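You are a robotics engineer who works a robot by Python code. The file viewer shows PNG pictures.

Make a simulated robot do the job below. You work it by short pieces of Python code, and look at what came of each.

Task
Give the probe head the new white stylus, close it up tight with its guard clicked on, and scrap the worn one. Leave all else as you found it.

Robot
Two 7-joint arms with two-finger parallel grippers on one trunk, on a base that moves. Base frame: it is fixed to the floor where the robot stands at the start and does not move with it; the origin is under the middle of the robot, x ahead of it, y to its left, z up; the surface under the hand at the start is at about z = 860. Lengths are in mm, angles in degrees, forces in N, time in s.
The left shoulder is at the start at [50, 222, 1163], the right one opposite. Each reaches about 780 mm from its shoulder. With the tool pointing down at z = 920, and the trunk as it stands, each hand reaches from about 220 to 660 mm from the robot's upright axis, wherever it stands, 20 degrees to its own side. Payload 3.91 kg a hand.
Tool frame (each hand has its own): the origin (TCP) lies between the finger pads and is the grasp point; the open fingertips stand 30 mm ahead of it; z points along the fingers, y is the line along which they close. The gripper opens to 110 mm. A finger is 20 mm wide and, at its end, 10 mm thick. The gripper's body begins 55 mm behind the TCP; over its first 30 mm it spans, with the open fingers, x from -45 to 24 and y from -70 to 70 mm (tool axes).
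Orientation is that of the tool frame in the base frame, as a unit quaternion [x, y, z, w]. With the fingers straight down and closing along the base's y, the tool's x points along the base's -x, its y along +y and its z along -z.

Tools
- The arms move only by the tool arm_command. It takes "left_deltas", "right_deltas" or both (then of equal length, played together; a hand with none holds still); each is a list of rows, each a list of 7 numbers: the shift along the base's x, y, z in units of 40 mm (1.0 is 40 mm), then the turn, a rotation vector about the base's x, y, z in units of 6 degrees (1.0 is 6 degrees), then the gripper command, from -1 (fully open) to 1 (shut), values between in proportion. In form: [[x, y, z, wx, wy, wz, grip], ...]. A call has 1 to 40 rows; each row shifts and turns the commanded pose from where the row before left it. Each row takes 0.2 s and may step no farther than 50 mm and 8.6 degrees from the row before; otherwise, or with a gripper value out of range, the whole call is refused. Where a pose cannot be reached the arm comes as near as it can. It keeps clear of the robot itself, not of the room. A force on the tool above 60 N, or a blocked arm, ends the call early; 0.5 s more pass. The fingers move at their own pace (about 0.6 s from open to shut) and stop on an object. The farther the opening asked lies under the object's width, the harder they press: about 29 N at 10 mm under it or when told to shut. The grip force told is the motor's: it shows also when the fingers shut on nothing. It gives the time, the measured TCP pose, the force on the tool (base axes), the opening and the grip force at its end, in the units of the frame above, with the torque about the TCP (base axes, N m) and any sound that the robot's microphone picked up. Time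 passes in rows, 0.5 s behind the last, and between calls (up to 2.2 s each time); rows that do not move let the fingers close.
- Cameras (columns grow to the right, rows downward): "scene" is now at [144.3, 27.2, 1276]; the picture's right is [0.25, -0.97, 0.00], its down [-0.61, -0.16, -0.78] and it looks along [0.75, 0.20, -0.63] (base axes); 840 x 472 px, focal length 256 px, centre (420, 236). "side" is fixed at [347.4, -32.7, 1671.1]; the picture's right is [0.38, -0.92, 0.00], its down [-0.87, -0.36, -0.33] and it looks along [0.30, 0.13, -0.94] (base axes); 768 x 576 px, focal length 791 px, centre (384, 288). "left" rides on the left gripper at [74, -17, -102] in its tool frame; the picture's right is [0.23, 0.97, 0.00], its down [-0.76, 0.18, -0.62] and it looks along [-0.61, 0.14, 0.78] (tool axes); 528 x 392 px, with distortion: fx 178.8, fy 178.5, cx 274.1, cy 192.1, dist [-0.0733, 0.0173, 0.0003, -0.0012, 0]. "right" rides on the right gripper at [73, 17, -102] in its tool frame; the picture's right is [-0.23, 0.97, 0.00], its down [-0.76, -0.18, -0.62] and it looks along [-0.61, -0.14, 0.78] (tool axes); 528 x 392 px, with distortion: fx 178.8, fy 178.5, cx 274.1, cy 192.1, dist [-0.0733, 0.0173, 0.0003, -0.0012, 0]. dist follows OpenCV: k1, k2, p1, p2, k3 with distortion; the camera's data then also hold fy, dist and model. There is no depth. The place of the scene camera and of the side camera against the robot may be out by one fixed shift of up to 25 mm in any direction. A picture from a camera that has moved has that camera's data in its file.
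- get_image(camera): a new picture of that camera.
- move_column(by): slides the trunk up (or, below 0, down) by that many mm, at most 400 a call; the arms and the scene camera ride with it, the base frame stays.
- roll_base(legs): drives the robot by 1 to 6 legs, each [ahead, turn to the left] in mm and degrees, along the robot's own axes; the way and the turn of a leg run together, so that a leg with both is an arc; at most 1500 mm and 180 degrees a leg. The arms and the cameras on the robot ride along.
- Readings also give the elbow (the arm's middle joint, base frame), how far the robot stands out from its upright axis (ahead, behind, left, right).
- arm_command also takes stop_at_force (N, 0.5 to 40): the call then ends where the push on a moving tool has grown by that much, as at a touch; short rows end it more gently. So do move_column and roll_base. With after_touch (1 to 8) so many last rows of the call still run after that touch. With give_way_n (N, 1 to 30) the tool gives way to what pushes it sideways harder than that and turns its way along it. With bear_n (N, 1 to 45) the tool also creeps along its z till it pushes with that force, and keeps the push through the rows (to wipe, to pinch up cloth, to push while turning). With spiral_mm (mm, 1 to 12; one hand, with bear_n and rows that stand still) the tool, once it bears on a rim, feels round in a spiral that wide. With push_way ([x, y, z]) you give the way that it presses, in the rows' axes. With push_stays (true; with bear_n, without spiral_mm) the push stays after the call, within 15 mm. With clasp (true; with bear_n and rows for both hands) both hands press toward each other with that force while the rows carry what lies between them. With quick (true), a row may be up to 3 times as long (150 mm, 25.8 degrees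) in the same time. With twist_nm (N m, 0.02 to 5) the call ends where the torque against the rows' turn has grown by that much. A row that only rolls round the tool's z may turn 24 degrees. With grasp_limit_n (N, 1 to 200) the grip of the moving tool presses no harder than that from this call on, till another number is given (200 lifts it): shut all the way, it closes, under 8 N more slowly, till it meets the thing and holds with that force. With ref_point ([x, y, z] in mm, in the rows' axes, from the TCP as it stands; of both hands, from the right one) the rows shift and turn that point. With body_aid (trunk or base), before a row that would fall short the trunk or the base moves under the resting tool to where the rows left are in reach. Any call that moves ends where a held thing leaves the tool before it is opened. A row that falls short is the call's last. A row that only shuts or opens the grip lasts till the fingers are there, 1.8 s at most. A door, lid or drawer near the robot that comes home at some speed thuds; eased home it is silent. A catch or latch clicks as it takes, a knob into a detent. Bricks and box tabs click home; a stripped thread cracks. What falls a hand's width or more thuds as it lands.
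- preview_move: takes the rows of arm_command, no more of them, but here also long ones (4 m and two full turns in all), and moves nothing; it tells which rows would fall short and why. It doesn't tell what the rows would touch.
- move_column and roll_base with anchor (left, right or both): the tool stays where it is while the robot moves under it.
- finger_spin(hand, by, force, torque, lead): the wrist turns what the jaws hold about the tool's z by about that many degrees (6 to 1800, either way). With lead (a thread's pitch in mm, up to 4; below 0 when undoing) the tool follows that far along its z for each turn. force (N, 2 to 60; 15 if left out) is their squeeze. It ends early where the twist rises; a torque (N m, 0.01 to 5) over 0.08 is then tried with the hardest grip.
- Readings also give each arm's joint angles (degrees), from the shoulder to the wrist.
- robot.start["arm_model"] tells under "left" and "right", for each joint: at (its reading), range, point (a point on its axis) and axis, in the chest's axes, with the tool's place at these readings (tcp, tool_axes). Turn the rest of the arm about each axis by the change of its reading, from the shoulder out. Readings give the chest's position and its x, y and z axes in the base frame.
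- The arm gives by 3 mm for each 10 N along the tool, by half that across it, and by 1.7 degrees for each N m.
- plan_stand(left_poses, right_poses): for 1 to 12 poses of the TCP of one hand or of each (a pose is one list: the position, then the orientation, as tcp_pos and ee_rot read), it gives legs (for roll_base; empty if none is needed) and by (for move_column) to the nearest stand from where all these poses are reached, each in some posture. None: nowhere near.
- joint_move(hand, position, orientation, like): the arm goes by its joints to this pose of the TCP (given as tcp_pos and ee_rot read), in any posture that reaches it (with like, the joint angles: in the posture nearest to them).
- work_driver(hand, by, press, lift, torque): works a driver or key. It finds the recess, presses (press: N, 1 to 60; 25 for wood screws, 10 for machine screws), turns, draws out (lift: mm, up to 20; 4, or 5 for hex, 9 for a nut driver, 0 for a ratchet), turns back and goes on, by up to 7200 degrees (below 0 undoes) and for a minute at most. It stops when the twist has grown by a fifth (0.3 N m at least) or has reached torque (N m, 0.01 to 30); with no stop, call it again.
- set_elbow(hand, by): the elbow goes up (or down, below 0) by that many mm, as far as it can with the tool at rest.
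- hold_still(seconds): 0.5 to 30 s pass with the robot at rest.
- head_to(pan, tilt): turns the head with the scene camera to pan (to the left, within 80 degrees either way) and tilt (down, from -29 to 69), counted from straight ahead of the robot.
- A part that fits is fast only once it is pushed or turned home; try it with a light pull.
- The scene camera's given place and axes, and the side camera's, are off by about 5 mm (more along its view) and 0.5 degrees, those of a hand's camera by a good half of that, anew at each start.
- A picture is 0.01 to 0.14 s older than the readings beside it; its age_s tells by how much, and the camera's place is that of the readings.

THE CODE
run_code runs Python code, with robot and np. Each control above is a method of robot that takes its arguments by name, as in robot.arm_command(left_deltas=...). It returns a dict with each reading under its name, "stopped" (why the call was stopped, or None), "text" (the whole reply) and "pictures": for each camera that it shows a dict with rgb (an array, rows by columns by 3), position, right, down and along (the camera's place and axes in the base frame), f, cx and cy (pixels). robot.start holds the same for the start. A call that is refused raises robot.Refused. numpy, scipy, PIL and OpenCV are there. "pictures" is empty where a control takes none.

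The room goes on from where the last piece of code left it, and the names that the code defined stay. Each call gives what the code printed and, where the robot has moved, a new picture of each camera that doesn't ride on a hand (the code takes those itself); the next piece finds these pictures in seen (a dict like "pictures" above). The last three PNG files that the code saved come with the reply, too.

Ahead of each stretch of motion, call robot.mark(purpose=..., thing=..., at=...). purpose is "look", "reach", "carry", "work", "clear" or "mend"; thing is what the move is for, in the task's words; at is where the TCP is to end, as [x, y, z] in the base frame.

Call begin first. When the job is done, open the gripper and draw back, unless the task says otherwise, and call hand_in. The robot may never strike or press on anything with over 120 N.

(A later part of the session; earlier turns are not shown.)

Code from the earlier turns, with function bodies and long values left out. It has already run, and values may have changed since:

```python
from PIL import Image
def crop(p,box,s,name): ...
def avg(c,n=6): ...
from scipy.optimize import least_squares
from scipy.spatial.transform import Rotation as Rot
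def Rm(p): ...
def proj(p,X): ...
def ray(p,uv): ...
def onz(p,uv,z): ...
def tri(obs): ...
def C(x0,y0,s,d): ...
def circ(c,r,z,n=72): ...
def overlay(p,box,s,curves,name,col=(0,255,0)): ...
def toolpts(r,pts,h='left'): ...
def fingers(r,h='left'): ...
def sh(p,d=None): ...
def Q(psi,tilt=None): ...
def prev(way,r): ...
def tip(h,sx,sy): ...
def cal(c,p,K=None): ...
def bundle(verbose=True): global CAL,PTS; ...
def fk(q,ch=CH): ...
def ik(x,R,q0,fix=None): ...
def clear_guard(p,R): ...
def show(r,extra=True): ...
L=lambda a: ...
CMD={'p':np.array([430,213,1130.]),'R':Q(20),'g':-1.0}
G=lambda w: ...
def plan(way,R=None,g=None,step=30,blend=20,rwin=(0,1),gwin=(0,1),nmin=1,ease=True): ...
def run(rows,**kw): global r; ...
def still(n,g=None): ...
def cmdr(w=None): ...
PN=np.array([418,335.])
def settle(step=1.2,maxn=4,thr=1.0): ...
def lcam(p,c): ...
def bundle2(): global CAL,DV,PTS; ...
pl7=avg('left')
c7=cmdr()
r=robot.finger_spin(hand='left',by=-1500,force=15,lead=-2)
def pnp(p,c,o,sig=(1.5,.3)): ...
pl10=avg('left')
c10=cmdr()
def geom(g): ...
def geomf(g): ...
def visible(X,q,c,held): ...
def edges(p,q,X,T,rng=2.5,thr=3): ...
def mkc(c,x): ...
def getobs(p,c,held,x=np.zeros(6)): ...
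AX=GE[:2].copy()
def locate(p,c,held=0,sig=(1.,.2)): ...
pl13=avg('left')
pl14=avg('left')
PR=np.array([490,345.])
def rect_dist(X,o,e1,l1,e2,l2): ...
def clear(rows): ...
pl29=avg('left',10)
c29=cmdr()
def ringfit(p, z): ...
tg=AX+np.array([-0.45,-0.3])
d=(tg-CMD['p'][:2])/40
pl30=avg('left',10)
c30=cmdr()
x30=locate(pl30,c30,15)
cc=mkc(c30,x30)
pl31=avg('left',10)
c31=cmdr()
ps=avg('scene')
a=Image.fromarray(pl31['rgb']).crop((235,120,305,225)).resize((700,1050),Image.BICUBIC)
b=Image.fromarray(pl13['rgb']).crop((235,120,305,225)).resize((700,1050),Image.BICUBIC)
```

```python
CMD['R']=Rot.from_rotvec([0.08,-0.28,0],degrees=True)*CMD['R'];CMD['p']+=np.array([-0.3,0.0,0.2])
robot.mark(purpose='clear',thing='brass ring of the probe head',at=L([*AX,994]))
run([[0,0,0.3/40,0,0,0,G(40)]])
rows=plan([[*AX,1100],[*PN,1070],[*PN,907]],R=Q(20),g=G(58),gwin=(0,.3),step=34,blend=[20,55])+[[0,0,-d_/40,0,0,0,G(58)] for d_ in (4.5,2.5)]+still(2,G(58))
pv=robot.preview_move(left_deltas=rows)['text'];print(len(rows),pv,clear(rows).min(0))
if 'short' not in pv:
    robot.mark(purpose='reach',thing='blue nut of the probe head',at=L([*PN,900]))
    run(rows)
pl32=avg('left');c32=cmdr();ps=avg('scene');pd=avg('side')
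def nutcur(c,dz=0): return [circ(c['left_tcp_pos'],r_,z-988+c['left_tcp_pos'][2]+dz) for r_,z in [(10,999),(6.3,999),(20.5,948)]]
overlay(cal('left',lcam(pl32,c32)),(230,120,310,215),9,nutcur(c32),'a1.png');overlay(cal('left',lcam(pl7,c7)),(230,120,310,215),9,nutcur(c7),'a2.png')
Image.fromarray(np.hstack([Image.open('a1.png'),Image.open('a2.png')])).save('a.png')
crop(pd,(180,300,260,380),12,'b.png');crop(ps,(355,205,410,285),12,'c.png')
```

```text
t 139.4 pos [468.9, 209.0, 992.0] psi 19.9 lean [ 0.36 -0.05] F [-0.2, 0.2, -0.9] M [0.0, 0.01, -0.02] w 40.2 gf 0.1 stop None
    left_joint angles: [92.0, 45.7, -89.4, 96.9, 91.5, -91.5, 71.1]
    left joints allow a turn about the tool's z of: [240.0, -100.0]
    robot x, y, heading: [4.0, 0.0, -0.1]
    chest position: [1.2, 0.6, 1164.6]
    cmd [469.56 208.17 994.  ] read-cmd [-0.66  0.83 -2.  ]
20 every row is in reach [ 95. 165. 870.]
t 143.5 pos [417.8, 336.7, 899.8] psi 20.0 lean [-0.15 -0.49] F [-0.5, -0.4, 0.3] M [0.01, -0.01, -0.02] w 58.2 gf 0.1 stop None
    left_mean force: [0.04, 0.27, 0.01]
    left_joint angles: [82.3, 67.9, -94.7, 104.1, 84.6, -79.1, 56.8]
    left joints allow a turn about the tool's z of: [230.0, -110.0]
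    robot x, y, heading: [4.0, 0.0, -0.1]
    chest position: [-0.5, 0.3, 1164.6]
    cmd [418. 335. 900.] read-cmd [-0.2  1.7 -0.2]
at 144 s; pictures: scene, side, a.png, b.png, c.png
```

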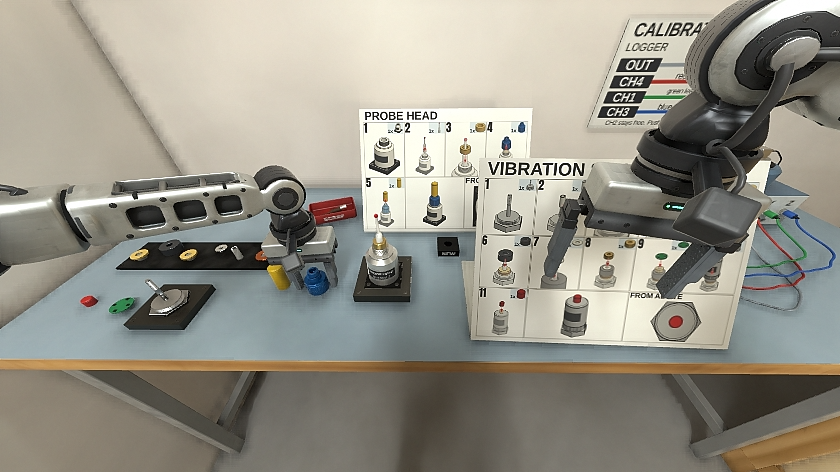

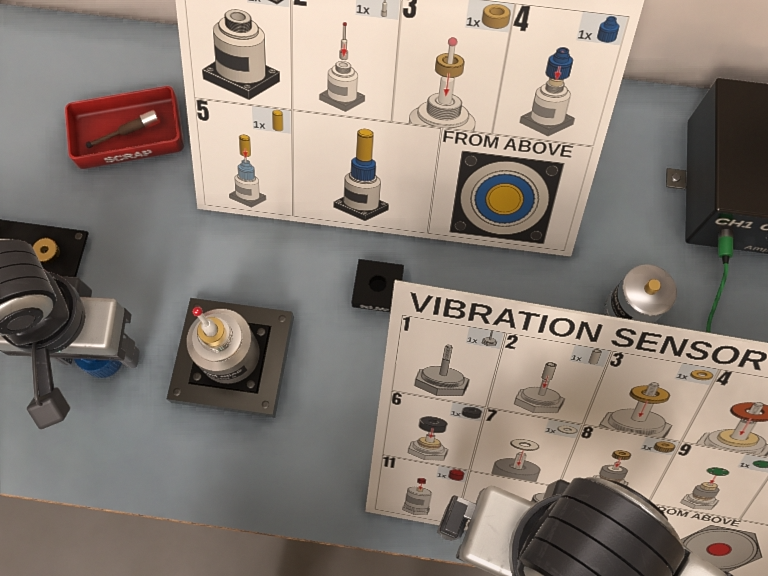

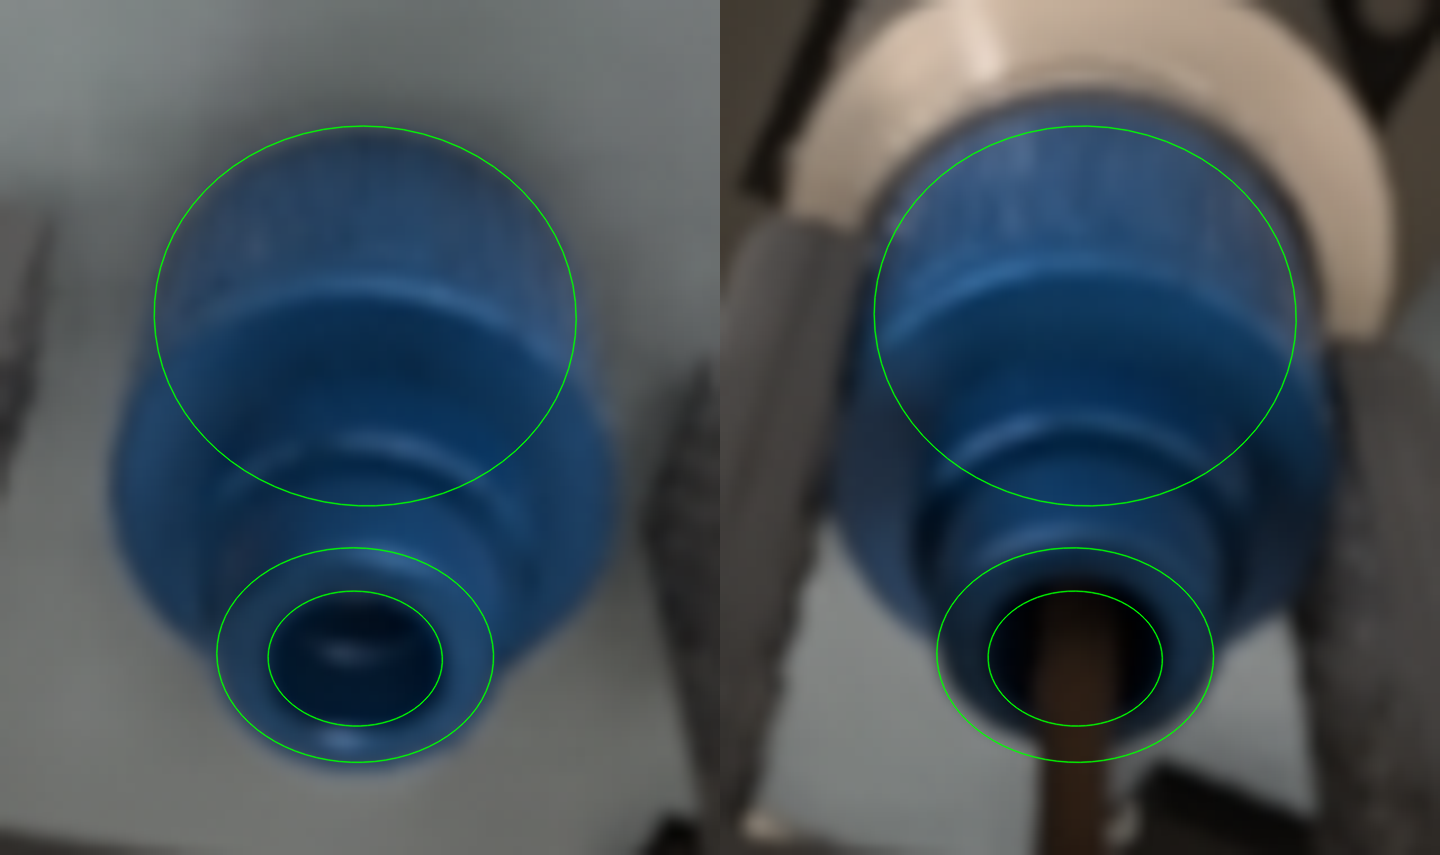

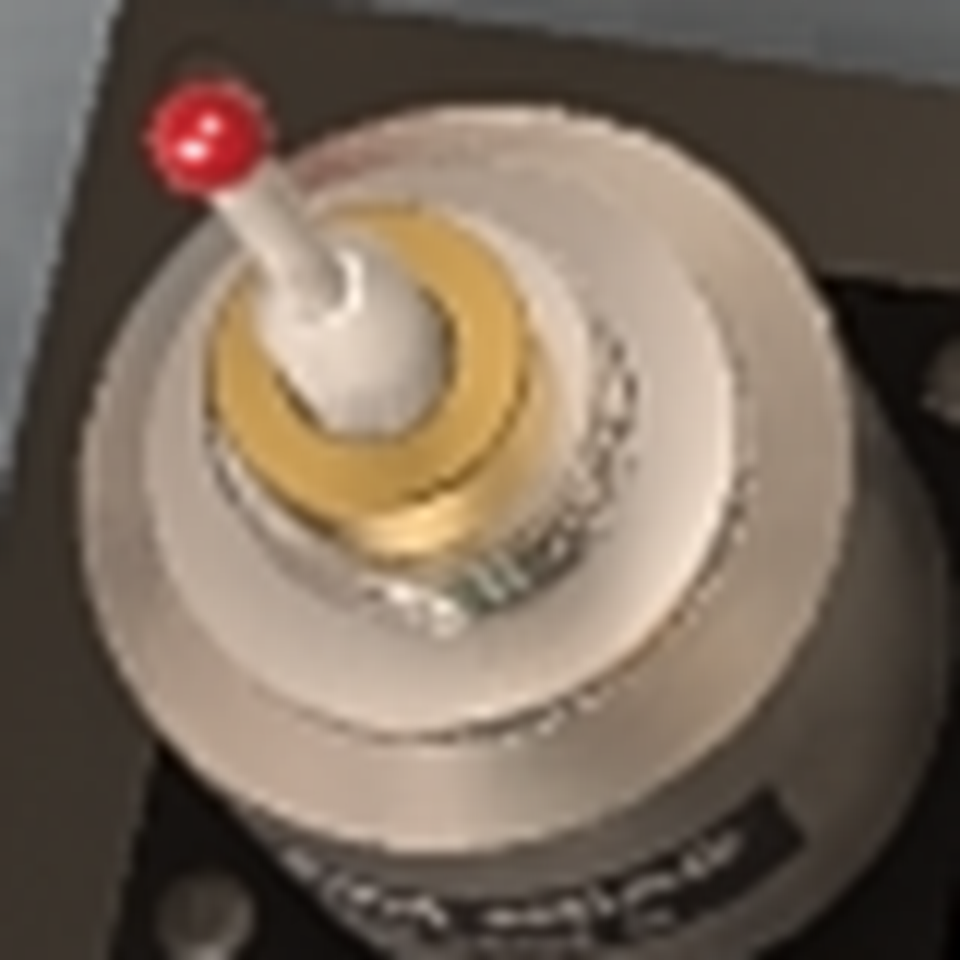

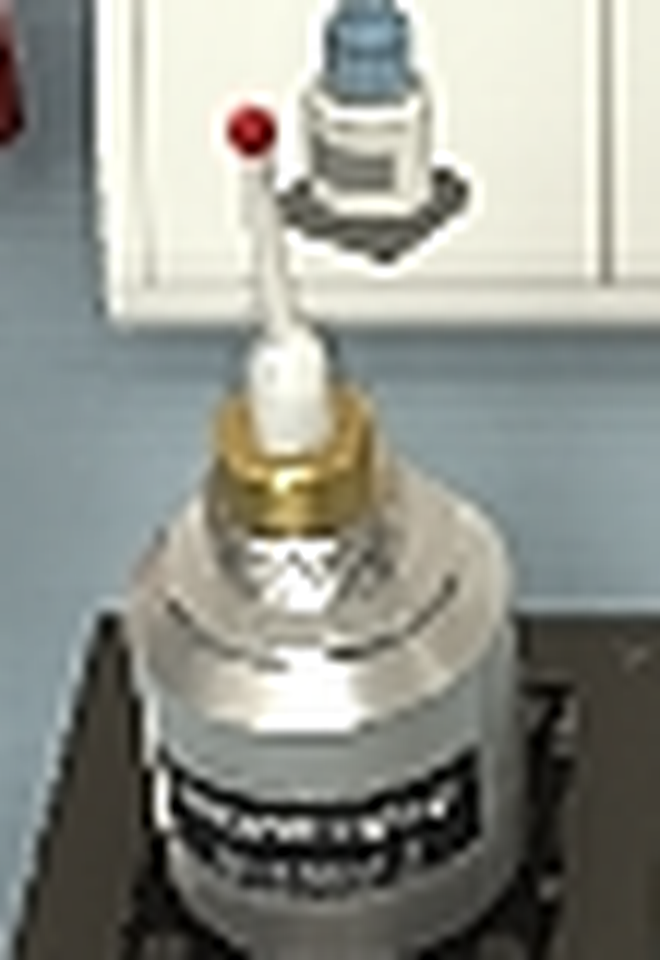

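```python
d=CMD['R'].apply([-1.7,0.1,0])/40
run([L([d[0],d[1],0,0.15/6,0,0,G(50)]),[0,0,0,0,0,0,1.0]]+still(1,1.0),grasp_limit_n=200)
CMD['R']=Q(20)
pl33=avg('left')
if 39<r['left_width']<42:
    rows=plan([[*PN,1100],[*AX,1105],[*AX,1080]],R=Q(75),rwin=(.2,.85),step=32,blend=[65,16])+still(2)
    pv=robot.preview_move(left_deltas=rows)['text'];print(len(rows),pv,clear(rows).min(0))
    robot.mark(purpose='carry',thing='blue nut of the probe head',at=L([*AX,996]))
    run(rows)
pl34=avg('left',10);c34=cmdr();x34=locate(pl34,c34,24);ps=avg('scene')
overlay(cal('left',lcam(pl34,c34)),(230,120,310,215),9,nutcur(c34),'a1.png');overlay(cal('left',lcam(pl10,c10)),(230,120,310,215),9,nutcur(c10),'a2.png')
Image.fromarray(np.hstack([Image.open('a1.png'),Image.open('a2.png')])).save('a.png')
crop(ps,(345,170,415,270),10,'b.png')
```

```text
t 144.4 pos [418.9, 336.6, 899.0] psi 19.9 lean [-0.23 -0.04] F [-0.5, -0.5, -0.4] M [-0.02, 0.01, -0.01] w 40.2 gf 29.2 stop None
    left_mean force: [-0.44, -0.3, 0.2]
    left_joint angles: [82.4, 67.5, -94.6, 103.5, 84.5, -79.4, 56.5]
    left joints allow a turn about the tool's z of: [230.0, -110.0]
    robot x, y, heading: [4.0, 0.0, -0.1]
    chest position: [-0.5, 0.3, 1164.6]
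    cmd [419.56 335.68 900.  ] read-cmd [-0.66  0.92 -1.  ]
17 every row is in reach [ 78. 168. 879.]
t 148.1 pos [468.5, 209.0, 1080.9] psi 74.6 lean [0.09 0.07] F [0.3, 0.4, -1.2] M [-0.04, 0.0, 0.03] w 40.2 gf 28.6 stop None
    left_mean force: [0.12, -0.16, -0.91]
    left_joint angles: [101.5, 43.8, -86.0, 93.0, 98.9, -101.3, 125.0]
    left joints allow a turn about the tool's z of: [290.0, -50.0]
    robot x, y, heading: [4.0, 0.0, -0.1]
    chest position: [-0.4, 0.3, 1164.7]
    cmd [ 470.31  208.47 1080.  ] read-cmd [-1.81  0.53  0.9 ]
    locate [-0.08 -0.14  0.78  0.22  0.15 -0.18] n 119 med 0.18
at 148 s; pictures: scene, side, a2.png, a.png, b.png
```

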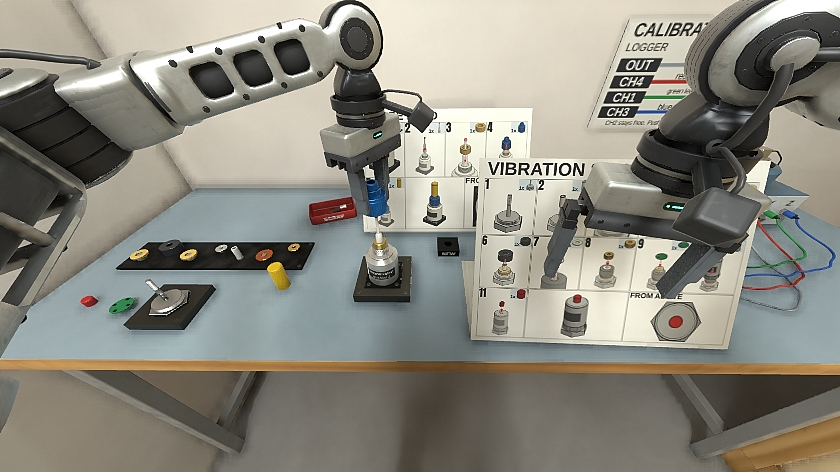

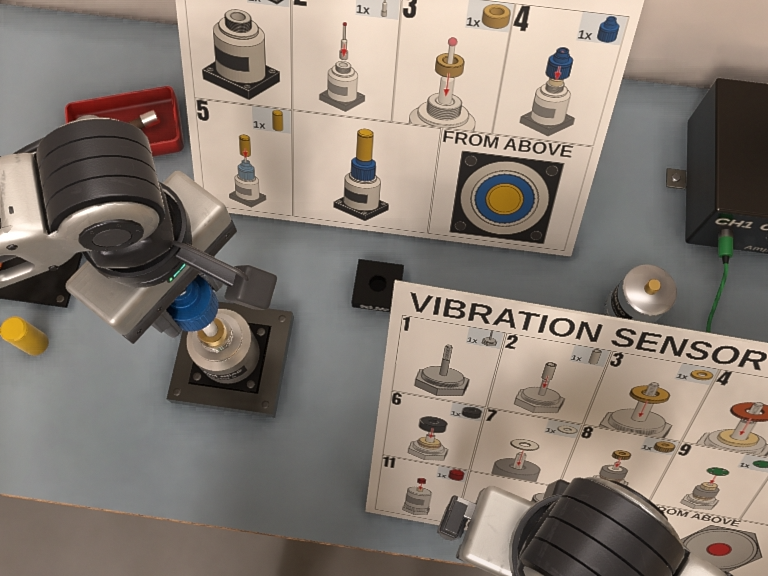

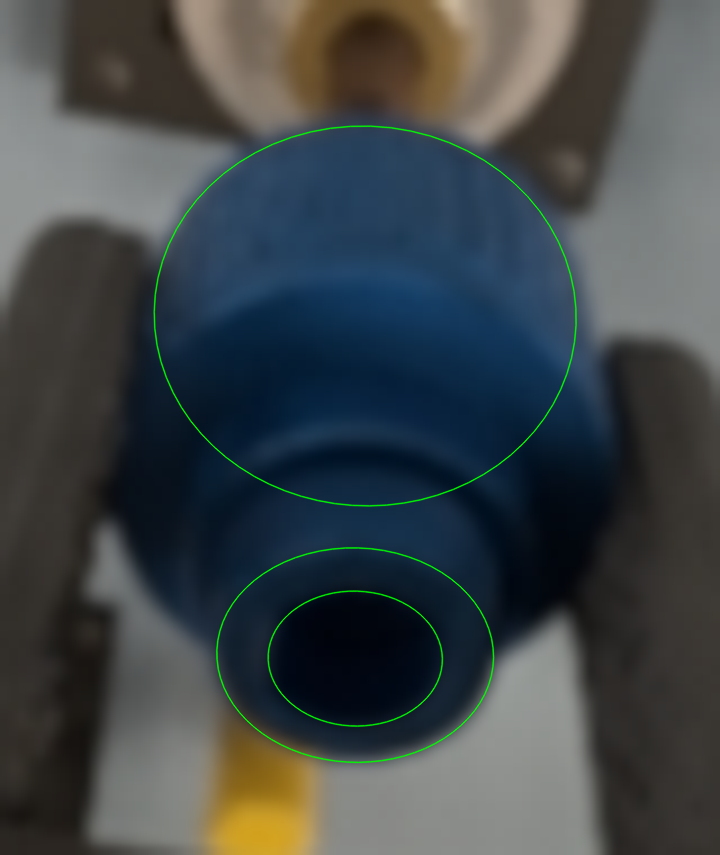

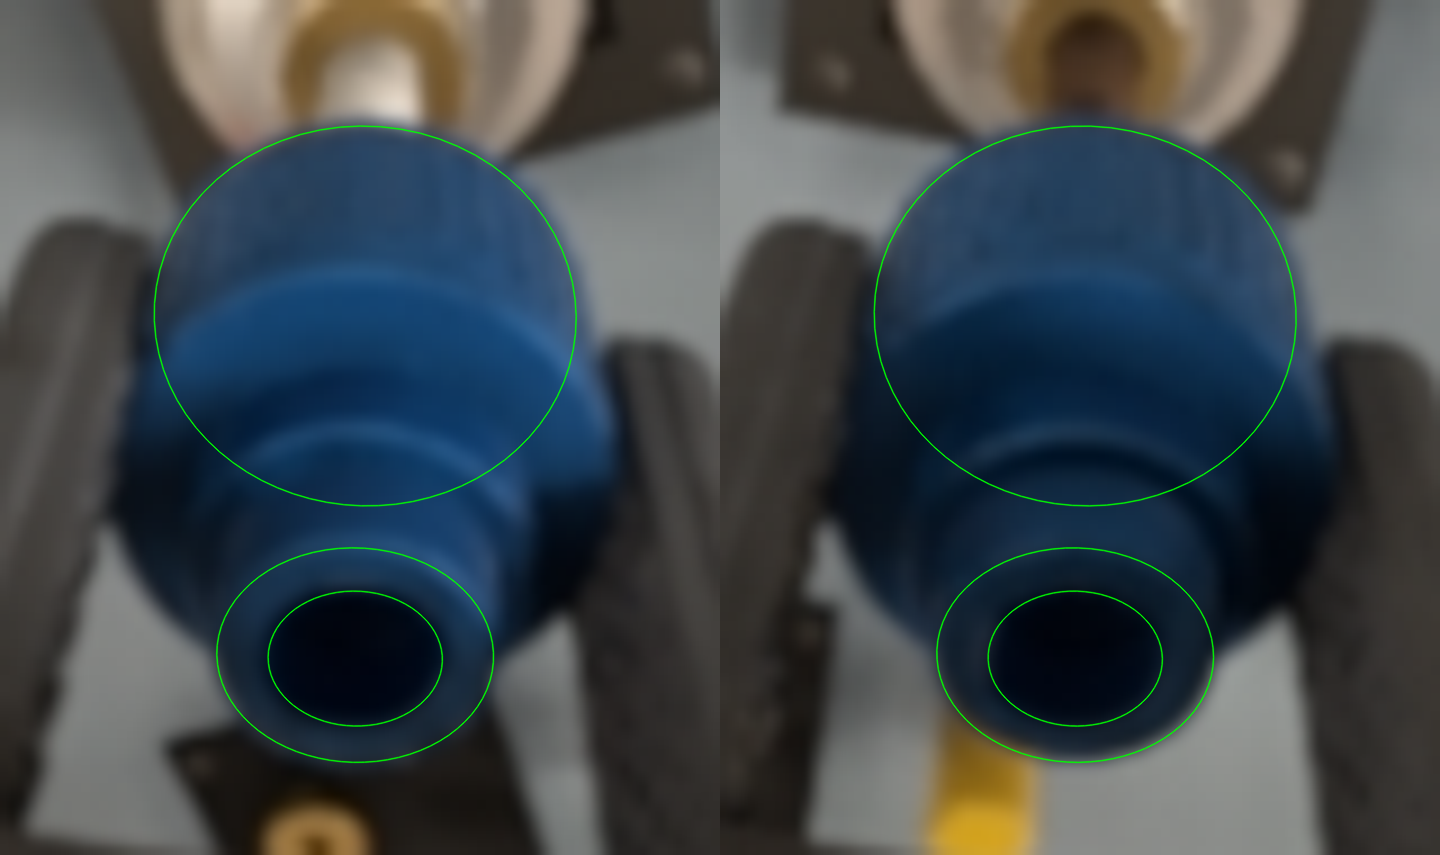

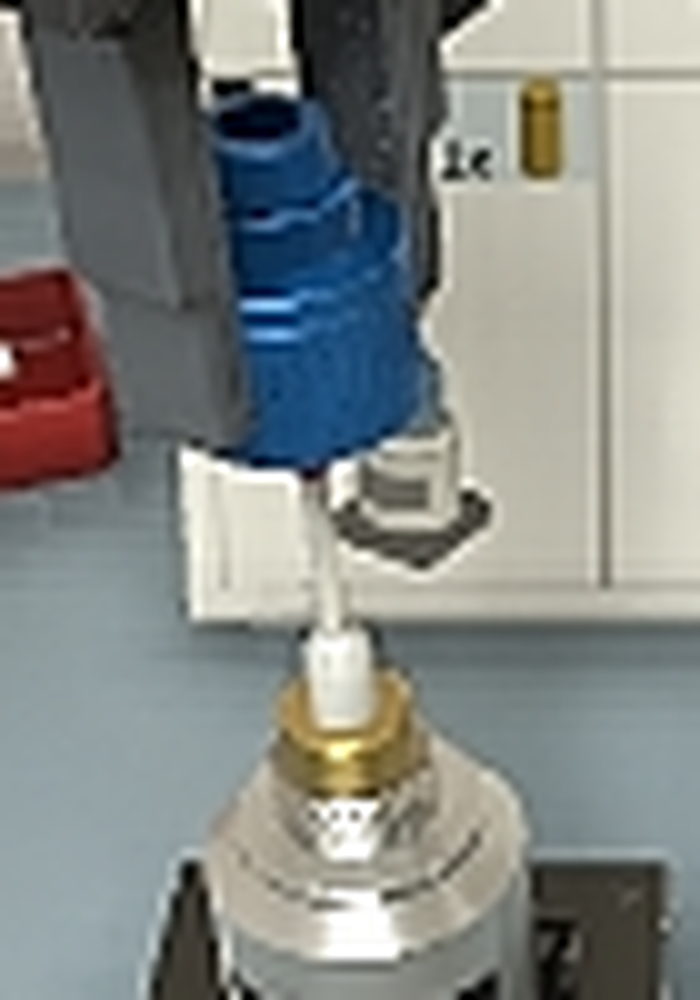

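```python
CMD['p'][2]+=0.6
run([[0,0,-d_/40,0,0,0,1.0] for d_ in [4]+[5]*13+[3.6]]+still(2),stop_at_force=3.5)
if r['stopped']: CMD['p'][2]=r['left_tcp_pos'][2]
pl35=avg('left',10);c35=cmdr();x35=locate(pl35,c35,24);ps=avg('scene')
cc=mkc(c35,x35);print('axis in tool',Rot.from_quat(cc['left_ee_rot']).inv().apply(np.r_[AX,965]-cc['left_tcp_pos']))
overlay(cal('left',lcam(pl35,c35)),(220,100,320,225),8,[circ(AX,31.5,936.9),np.r_[AX,1028.5]],'a.png')
crop(ps,(345,190,415,290),10,'b.png')
```

```text
t 151.7 pos [469.7, 208.5, 1005.9] psi 75.0 lean [0.09 0.07] F [0.8, 0.0, -1.0] M [-0.01, 0.02, 0.0] w 40.2 gf 29.6 stop None
    left_mean force: [-0.05, 0.21, -0.37]
    left_joint angles: [94.2, 45.3, -89.6, 96.2, 93.2, -92.9, 126.0]
    left joints allow a turn about the tool's z of: [290.0, -40.0]
    robot x, y, heading: [4.0, 0.0, -0.1]
    chest position: [-0.4, 0.3, 1164.5]
    cmd [ 470.31  208.47 1008.  ] read-cmd [-0.61  0.03 -2.1 ]
    locate [-0.04 -0.77 -1.73  0.39 -0.    0.13] n 103 med 0.1
axis in tool [-0.47  0.09 41.28]
at 152 s; pictures: scene, side, a.png, b.png
```

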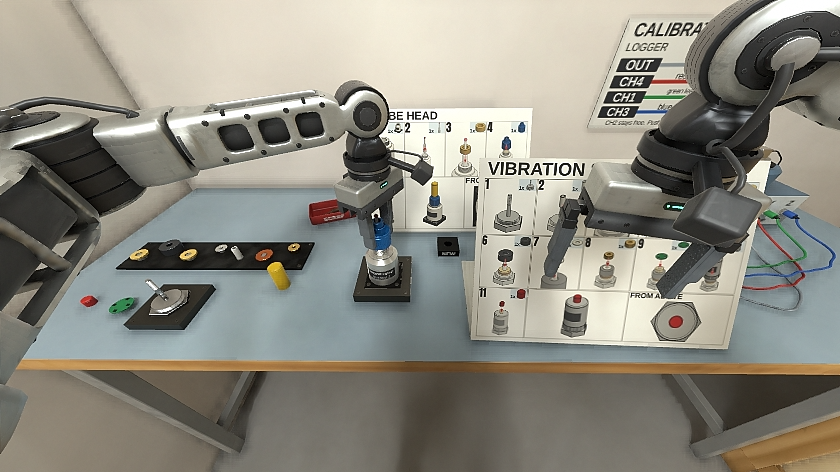

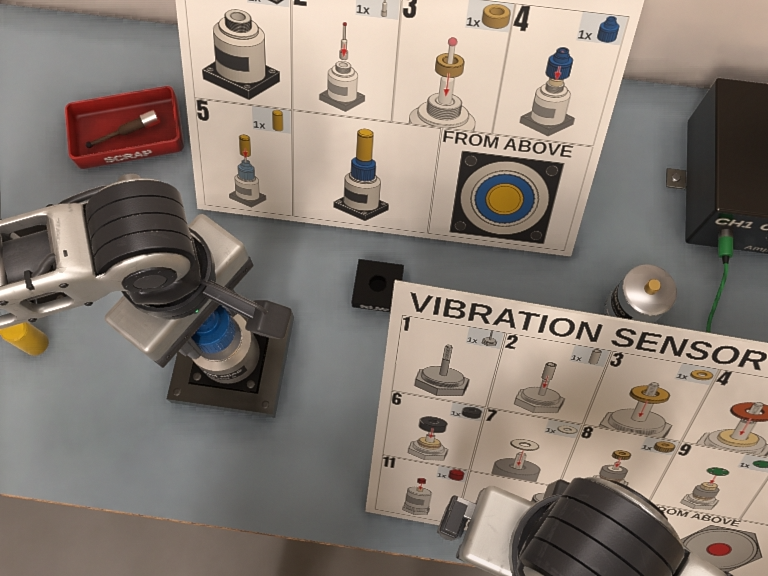

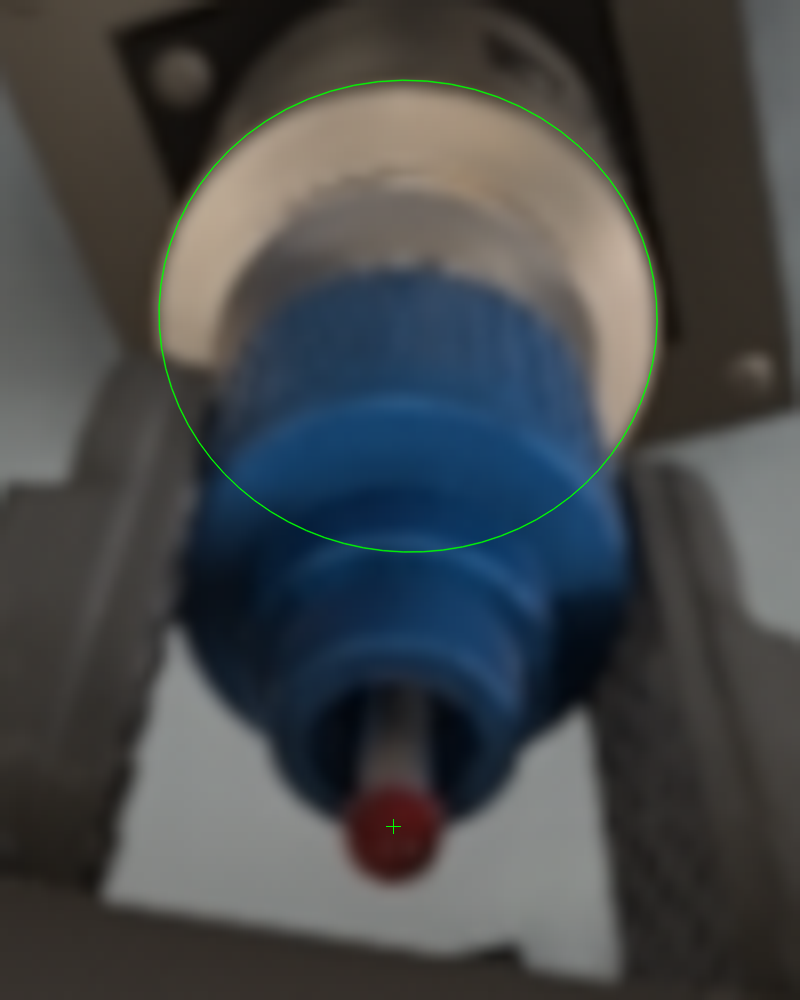

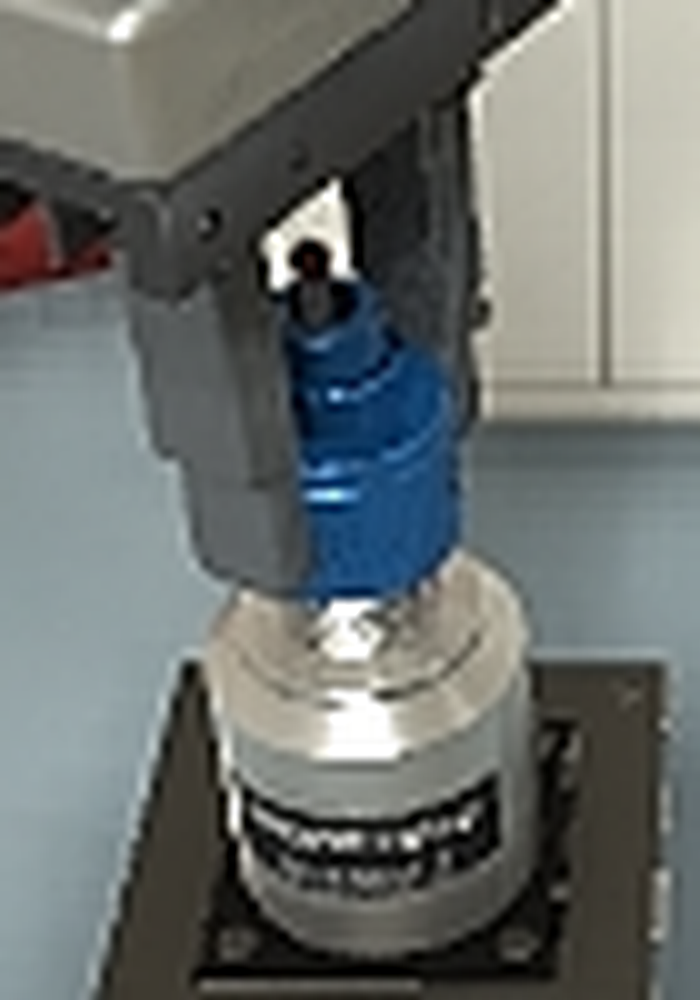

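```python
CMD['p']+=np.array([-0.1,-0.45,-1.6])
robot.mark(purpose='work',thing='blue nut of the probe head',at=L([*AX,995]))
run([[0.1/40,0.45/40,-1.4/40,0,0,0,1.0]]+[[0,0,-1.5/40,0,0,0,1.0]]*8+still(2),stop_at_force=4.5)
if r['stopped']: CMD['p'][2]=r['left_tcp_pos'][2]
pl36=avg('left',10);c36=cmdr();x36=locate(pl36,c36,24);ps=avg('scene')
cc=mkc(c36,x36);print('axis in tool',Rot.from_quat(cc['left_ee_rot']).inv().apply(np.r_[AX,960]-cc['left_tcp_pos']))
crop(ps,(345,190,415,290),10,'b.png')
```

```text
t 154.3 pos [469.6, 209.2, 993.4] psi 75.0 lean [ 0.16 -0.02] F [-0.7, -1.6, -1.3] M [0.01, -0.06, 0.04] w 40.2 gf 29.0 stop stopped in row 11 (left hand): the force on the tool changed by as much as was asked; the commanded pose now lies on the row's line, as far along as the tool got
    left_mean force: [-1.71, -1.64, -0.47]
    left_joint angles: [92.7, 45.5, -90.0, 96.4, 92.0, -91.5, 125.9]
    left joints allow a turn about the tool's z of: [290.0, -40.0]
    robot x, y, heading: [4.0, 0.0, -0.1]
    chest position: [-0.5, 0.1, 1164.5]
    stopped in row 11 (left hand): the force on the tool changed by as much as was asked; the commanded pose now lies on the row's line, as far along as the tool got
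    cmd [470.31 208.47 993.  ] read-cmd [-0.71  0.73  0.4 ]
    locate [ 0.23 -0.49  0.01  0.52 -0.09  0.11] n 98 med 0.1
axis in tool [-0.11  0.33 33.41]
at 154 s; pictures: scene, side, b.png
```

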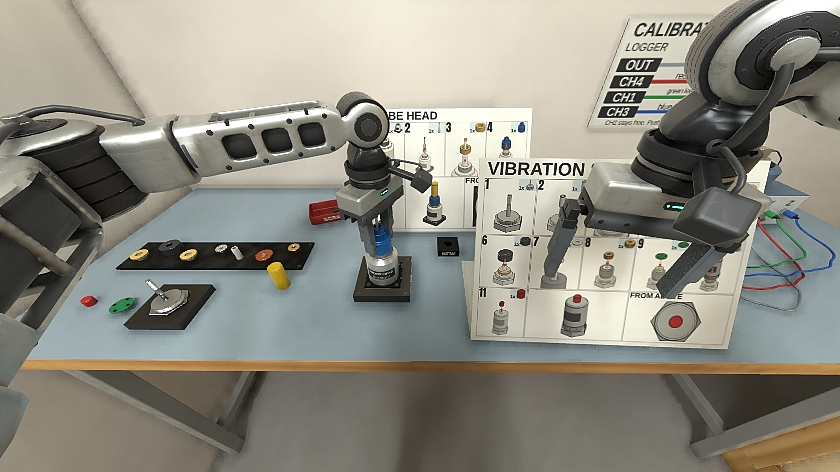

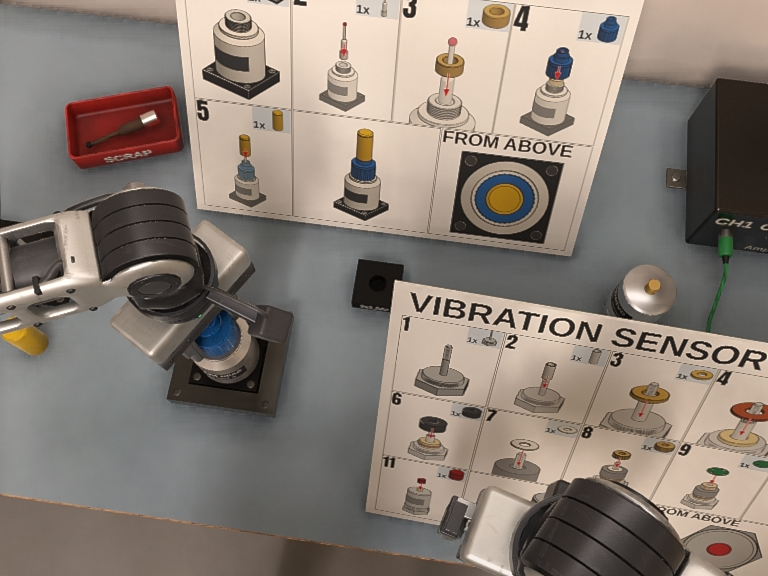

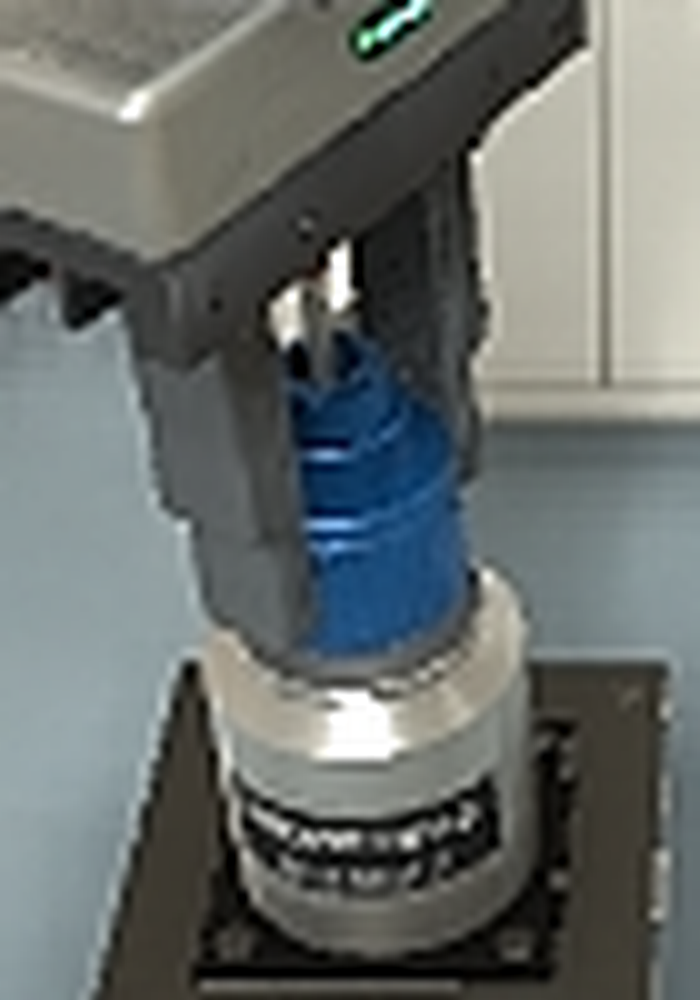

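```python
CMD['p'][2]=993.4
def prof(total,mx=22):
    n=int(np.ceil(abs(total)/mx))
    while True:
        w=np.minimum(1,np.minimum(np.arange(1,n+1),np.arange(n,0,-1))/2.6);a=w/w.sum()*total
        if abs(a).max()<=mx: return a
        n+=1
def turnrows(total,g,lead=0,mx=22): return [L([0,0,a/360*lead/40,0,0,a/6,g]) for a in prof(total,mx)]
rows=[[-0.2/40,-0.2/40,-0.8/40,0,0,-3/6,1.0]]+turnrows(-267,1.0,2,16)+still(2)
print(robot.preview_move(left_deltas=rows)['text'],clear(rows).min(0))
robot.mark(purpose='work',thing='blue nut of the probe head',at=L([*AX,987.5]))
run(rows,twist_nm=0.2)
pl37=avg('left',10);c37=cmdr();ps=avg('scene')
if not r['stopped']: x37=locate(pl37,c37,24)
crop(ps,(345,190,415,290),10,'b.png');crop(pl37,(185,70,345,270),5,'a.png')
```

```text
every row is in reach [ 56. 155. 961.]
t 158.8 pos [469.8, 209.0, 991.0] psi 164.7 lean [0.05 0.34] F [-0.3, -0.2, 2.4] M [-0.02, 0.04, 0.07] w 40.2 gf 29.2 stop None
    left_mean force: [0.2, 0.45, 2.1]
    left_joint angles: [90.7, 45.2, -87.8, 96.3, 90.6, -92.9, -144.2]
    left joints allow a turn about the tool's z of: [20.0, -310.0]
    robot x, y, heading: [4.0, 0.0, -0.1]
    chest position: [-0.1, -0.1, 1164.8]
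    cmd [470.11 208.27 991.12] read-cmd [-0.31  0.73 -0.12]
    locate [ 0.2  -0.08  0.74  0.71 -0.07  0.02] n 98 med 0.1
at 159 s; pictures: scene, side, b.png, a.png
```

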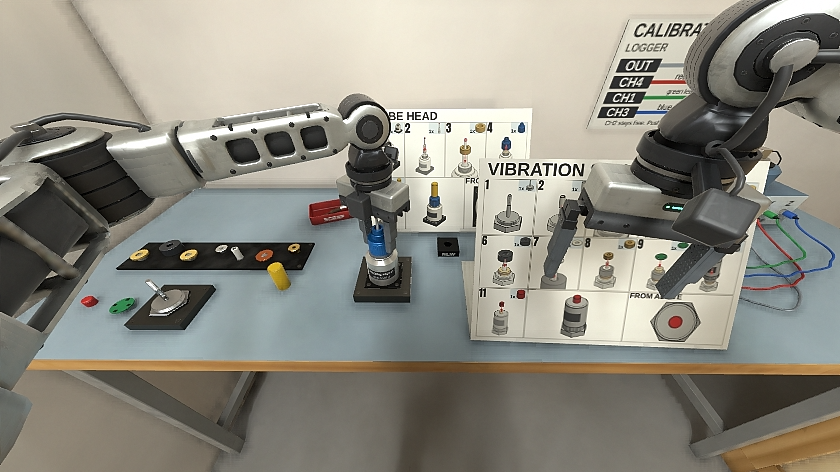

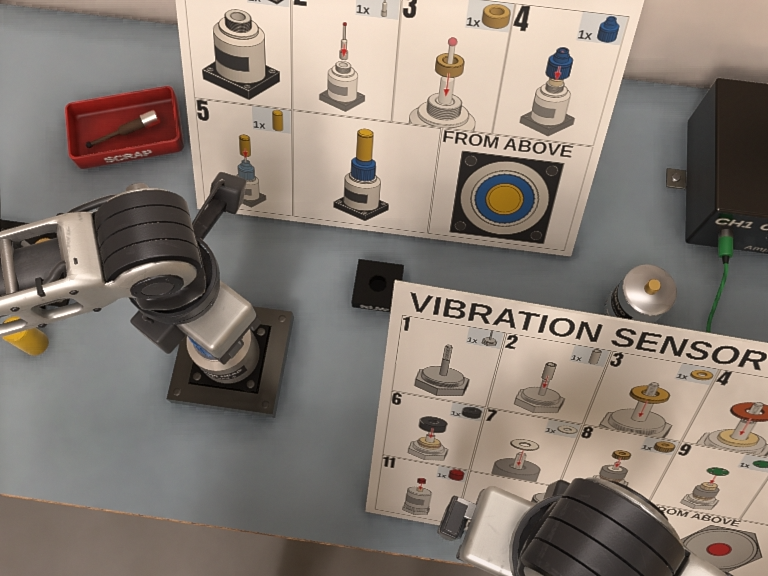

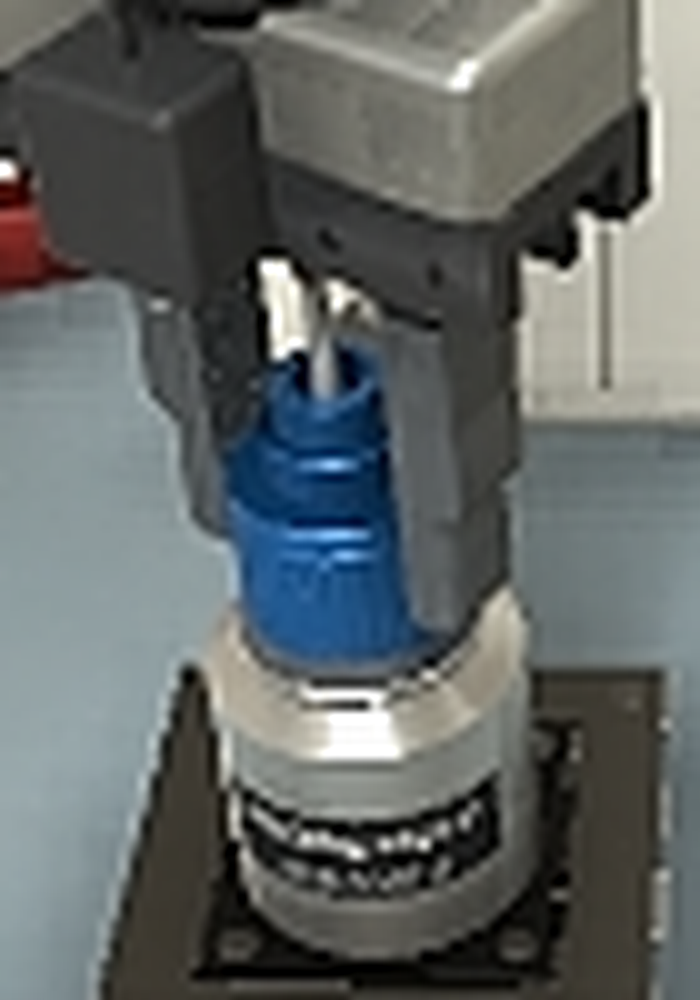

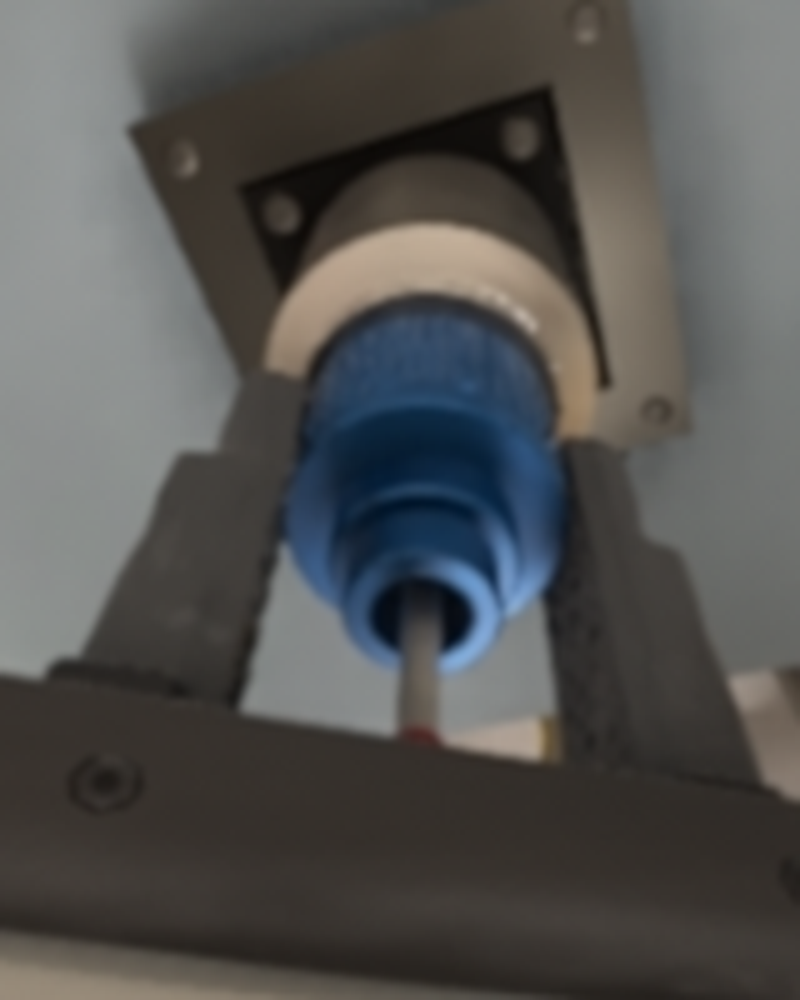

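```python
turned=270;back=290
for k in range(3):
    run([[0,0,(0.5 if k==0 else 0)/40,0,0,0,G(53)]]+turnrows(back,G(53),0,23.5)+[[0,0,0,0,0,0,G(53)],[0,0,0,0,0,0,1.0]])
    if r['stopped'] or not 39<r['left_width']<42: break
    run(turnrows(-295,1.0,2,22 if k<2 else 12),twist_nm=0.16);back=295
    if r['stopped'] or abs(r['left_wrist_force'][2])>6: break
    turned+=295
print(turned)
ps=avg('scene');crop(ps,(345,190,415,290),10,'b.png');pl38=avg('left');crop(pl38,(185,70,345,270),5,'a.png')
```

```text
t 163.3 pos [469.8, 209.4, 990.7] psi 94.9 lean [0.08 0.08] F [1.5, -0.9, 0.4] M [0.03, 0.08, -0.03] w 41.2 gf 28.6 stop None
    left_mean force: [0.27, -0.14, 0.25]
    left_joint angles: [93.1, 45.4, -90.7, 96.4, 92.3, -91.3, 145.9]
    left joints allow a turn about the tool's z of: [310.0, -20.0]
    robot x, y, heading: [4.0, 0.0, -0.1]
    chest position: [-0.2, -0.4, 1162.1]
    cmd [470.11 208.27 991.62] read-cmd [-0.31  1.13 -0.92]
t 167.0 pos [470.8, 208.3, 989.2] psi 159.6 lean [ 0.11 -0.02] F [-1.6, 0.4, 0.0] M [0.01, -0.03, -0.01] w 41.2 gf 29.0 stop None
    left_joint angles: [90.4, 45.4, -87.8, 96.3, 90.5, -92.5, -149.3]
    left joints allow a turn about the tool's z of: [20.0, -320.0]
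    robot x, y, heading: [4.0, 0.0, -0.1]
    chest position: [-0.3, 0.5, 1164.4]
    cmd [470.11 208.27 989.98] read-cmd [ 0.69  0.03 -0.78]
t 171.7 pos [471.1, 208.7, 989.4] psi 95.1 lean [-0.08 -0.08] F [0.0, -0.2, -0.5] M [0.03, 0.01, 0.01] w 41.2 gf 29.6 stop None
    left_mean force: [-0.05, -0.2, 0.19]
    left_joint angles: [91.8, 45.4, -89.3, 96.2, 91.4, -91.8, 145.8]
    left joints allow a turn about the tool's z of: [310.0, -20.0]
    robot x, y, heading: [4.0, 0.0, -0.1]
    chest position: [-0.5, -0.1, 1163.0]
    cmd [470.11 208.27 989.98] read-cmd [ 0.99  0.43 -0.58]
t 175.3 pos [469.3, 209.3, 988.8] psi 159.7 lean [-0.13 -0.09] F [-1.9, -1.9, -0.3] M [-0.04, 0.0, 0.0] w 41.2 gf 28.9 stop None
    left_joint angles: [89.6, 45.4, -86.9, 96.4, 90.1, -92.8, -149.3]
    left joints allow a turn about the tool's z of: [20.0, -320.0]
    robot x, y, heading: [4.0, 0.0, -0.1]
    chest position: [-0.1, 0.1, 1163.9]
    cmd [470.11 208.27 988.34] read-cmd [-0.81  1.03  0.46]
t 179.7 pos [471.2, 209.1, 987.6] psi 95.1 lean [-0.01  0.16] F [-0.5, -0.7, -0.3] M [0.07, -0.12, -0.01] w 41.2 gf 29.0 stop None
    left_mean force: [-0.36, -0.11, 0.16]
    left_joint angles: [91.7, 45.3, -89.7, 96.3, 91.2, -91.5, 146.1]
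    left joints allow a turn about the tool's z of: [310.0, -20.0]
    robot x, y, heading: [4.0, 0.0, -0.1]
    chest position: [0.1, 0.4, 1164.0]
    cmd [470.11 208.27 988.34] read-cmd [ 1.09  0.83 -0.74]
t 184.2 pos [470.3, 209.9, 987.7] psi -114.3 lean [-0.03 -0.16] F [2.3, 1.7, 0.8] M [0.03, 0.01, -0.22] w 40.9 gf 29.3 stop stopped in row 21 (left hand): the torque grew by the amount asked; the commanded pose is now the measured one
    left_joint angles: [90.7, 45.3, -88.2, 96.1, 90.9, -92.3, -63.5]
    left joints allow a turn about the tool's z of: [100.0, -230.0]
    robot x, y, heading: [4.0, 0.1, -0.1]
    chest position: [-0.3, -0.5, 1163.1]
    stopped in row 21 (left hand): the torque grew by the amount asked; the commanded pose is now the measured one
    cmd [470.11 208.27 986.7 ] read-cmd [0.19 1.63 1.  ]
860
at 184 s; pictures: scene, side, b.png, a.png
```

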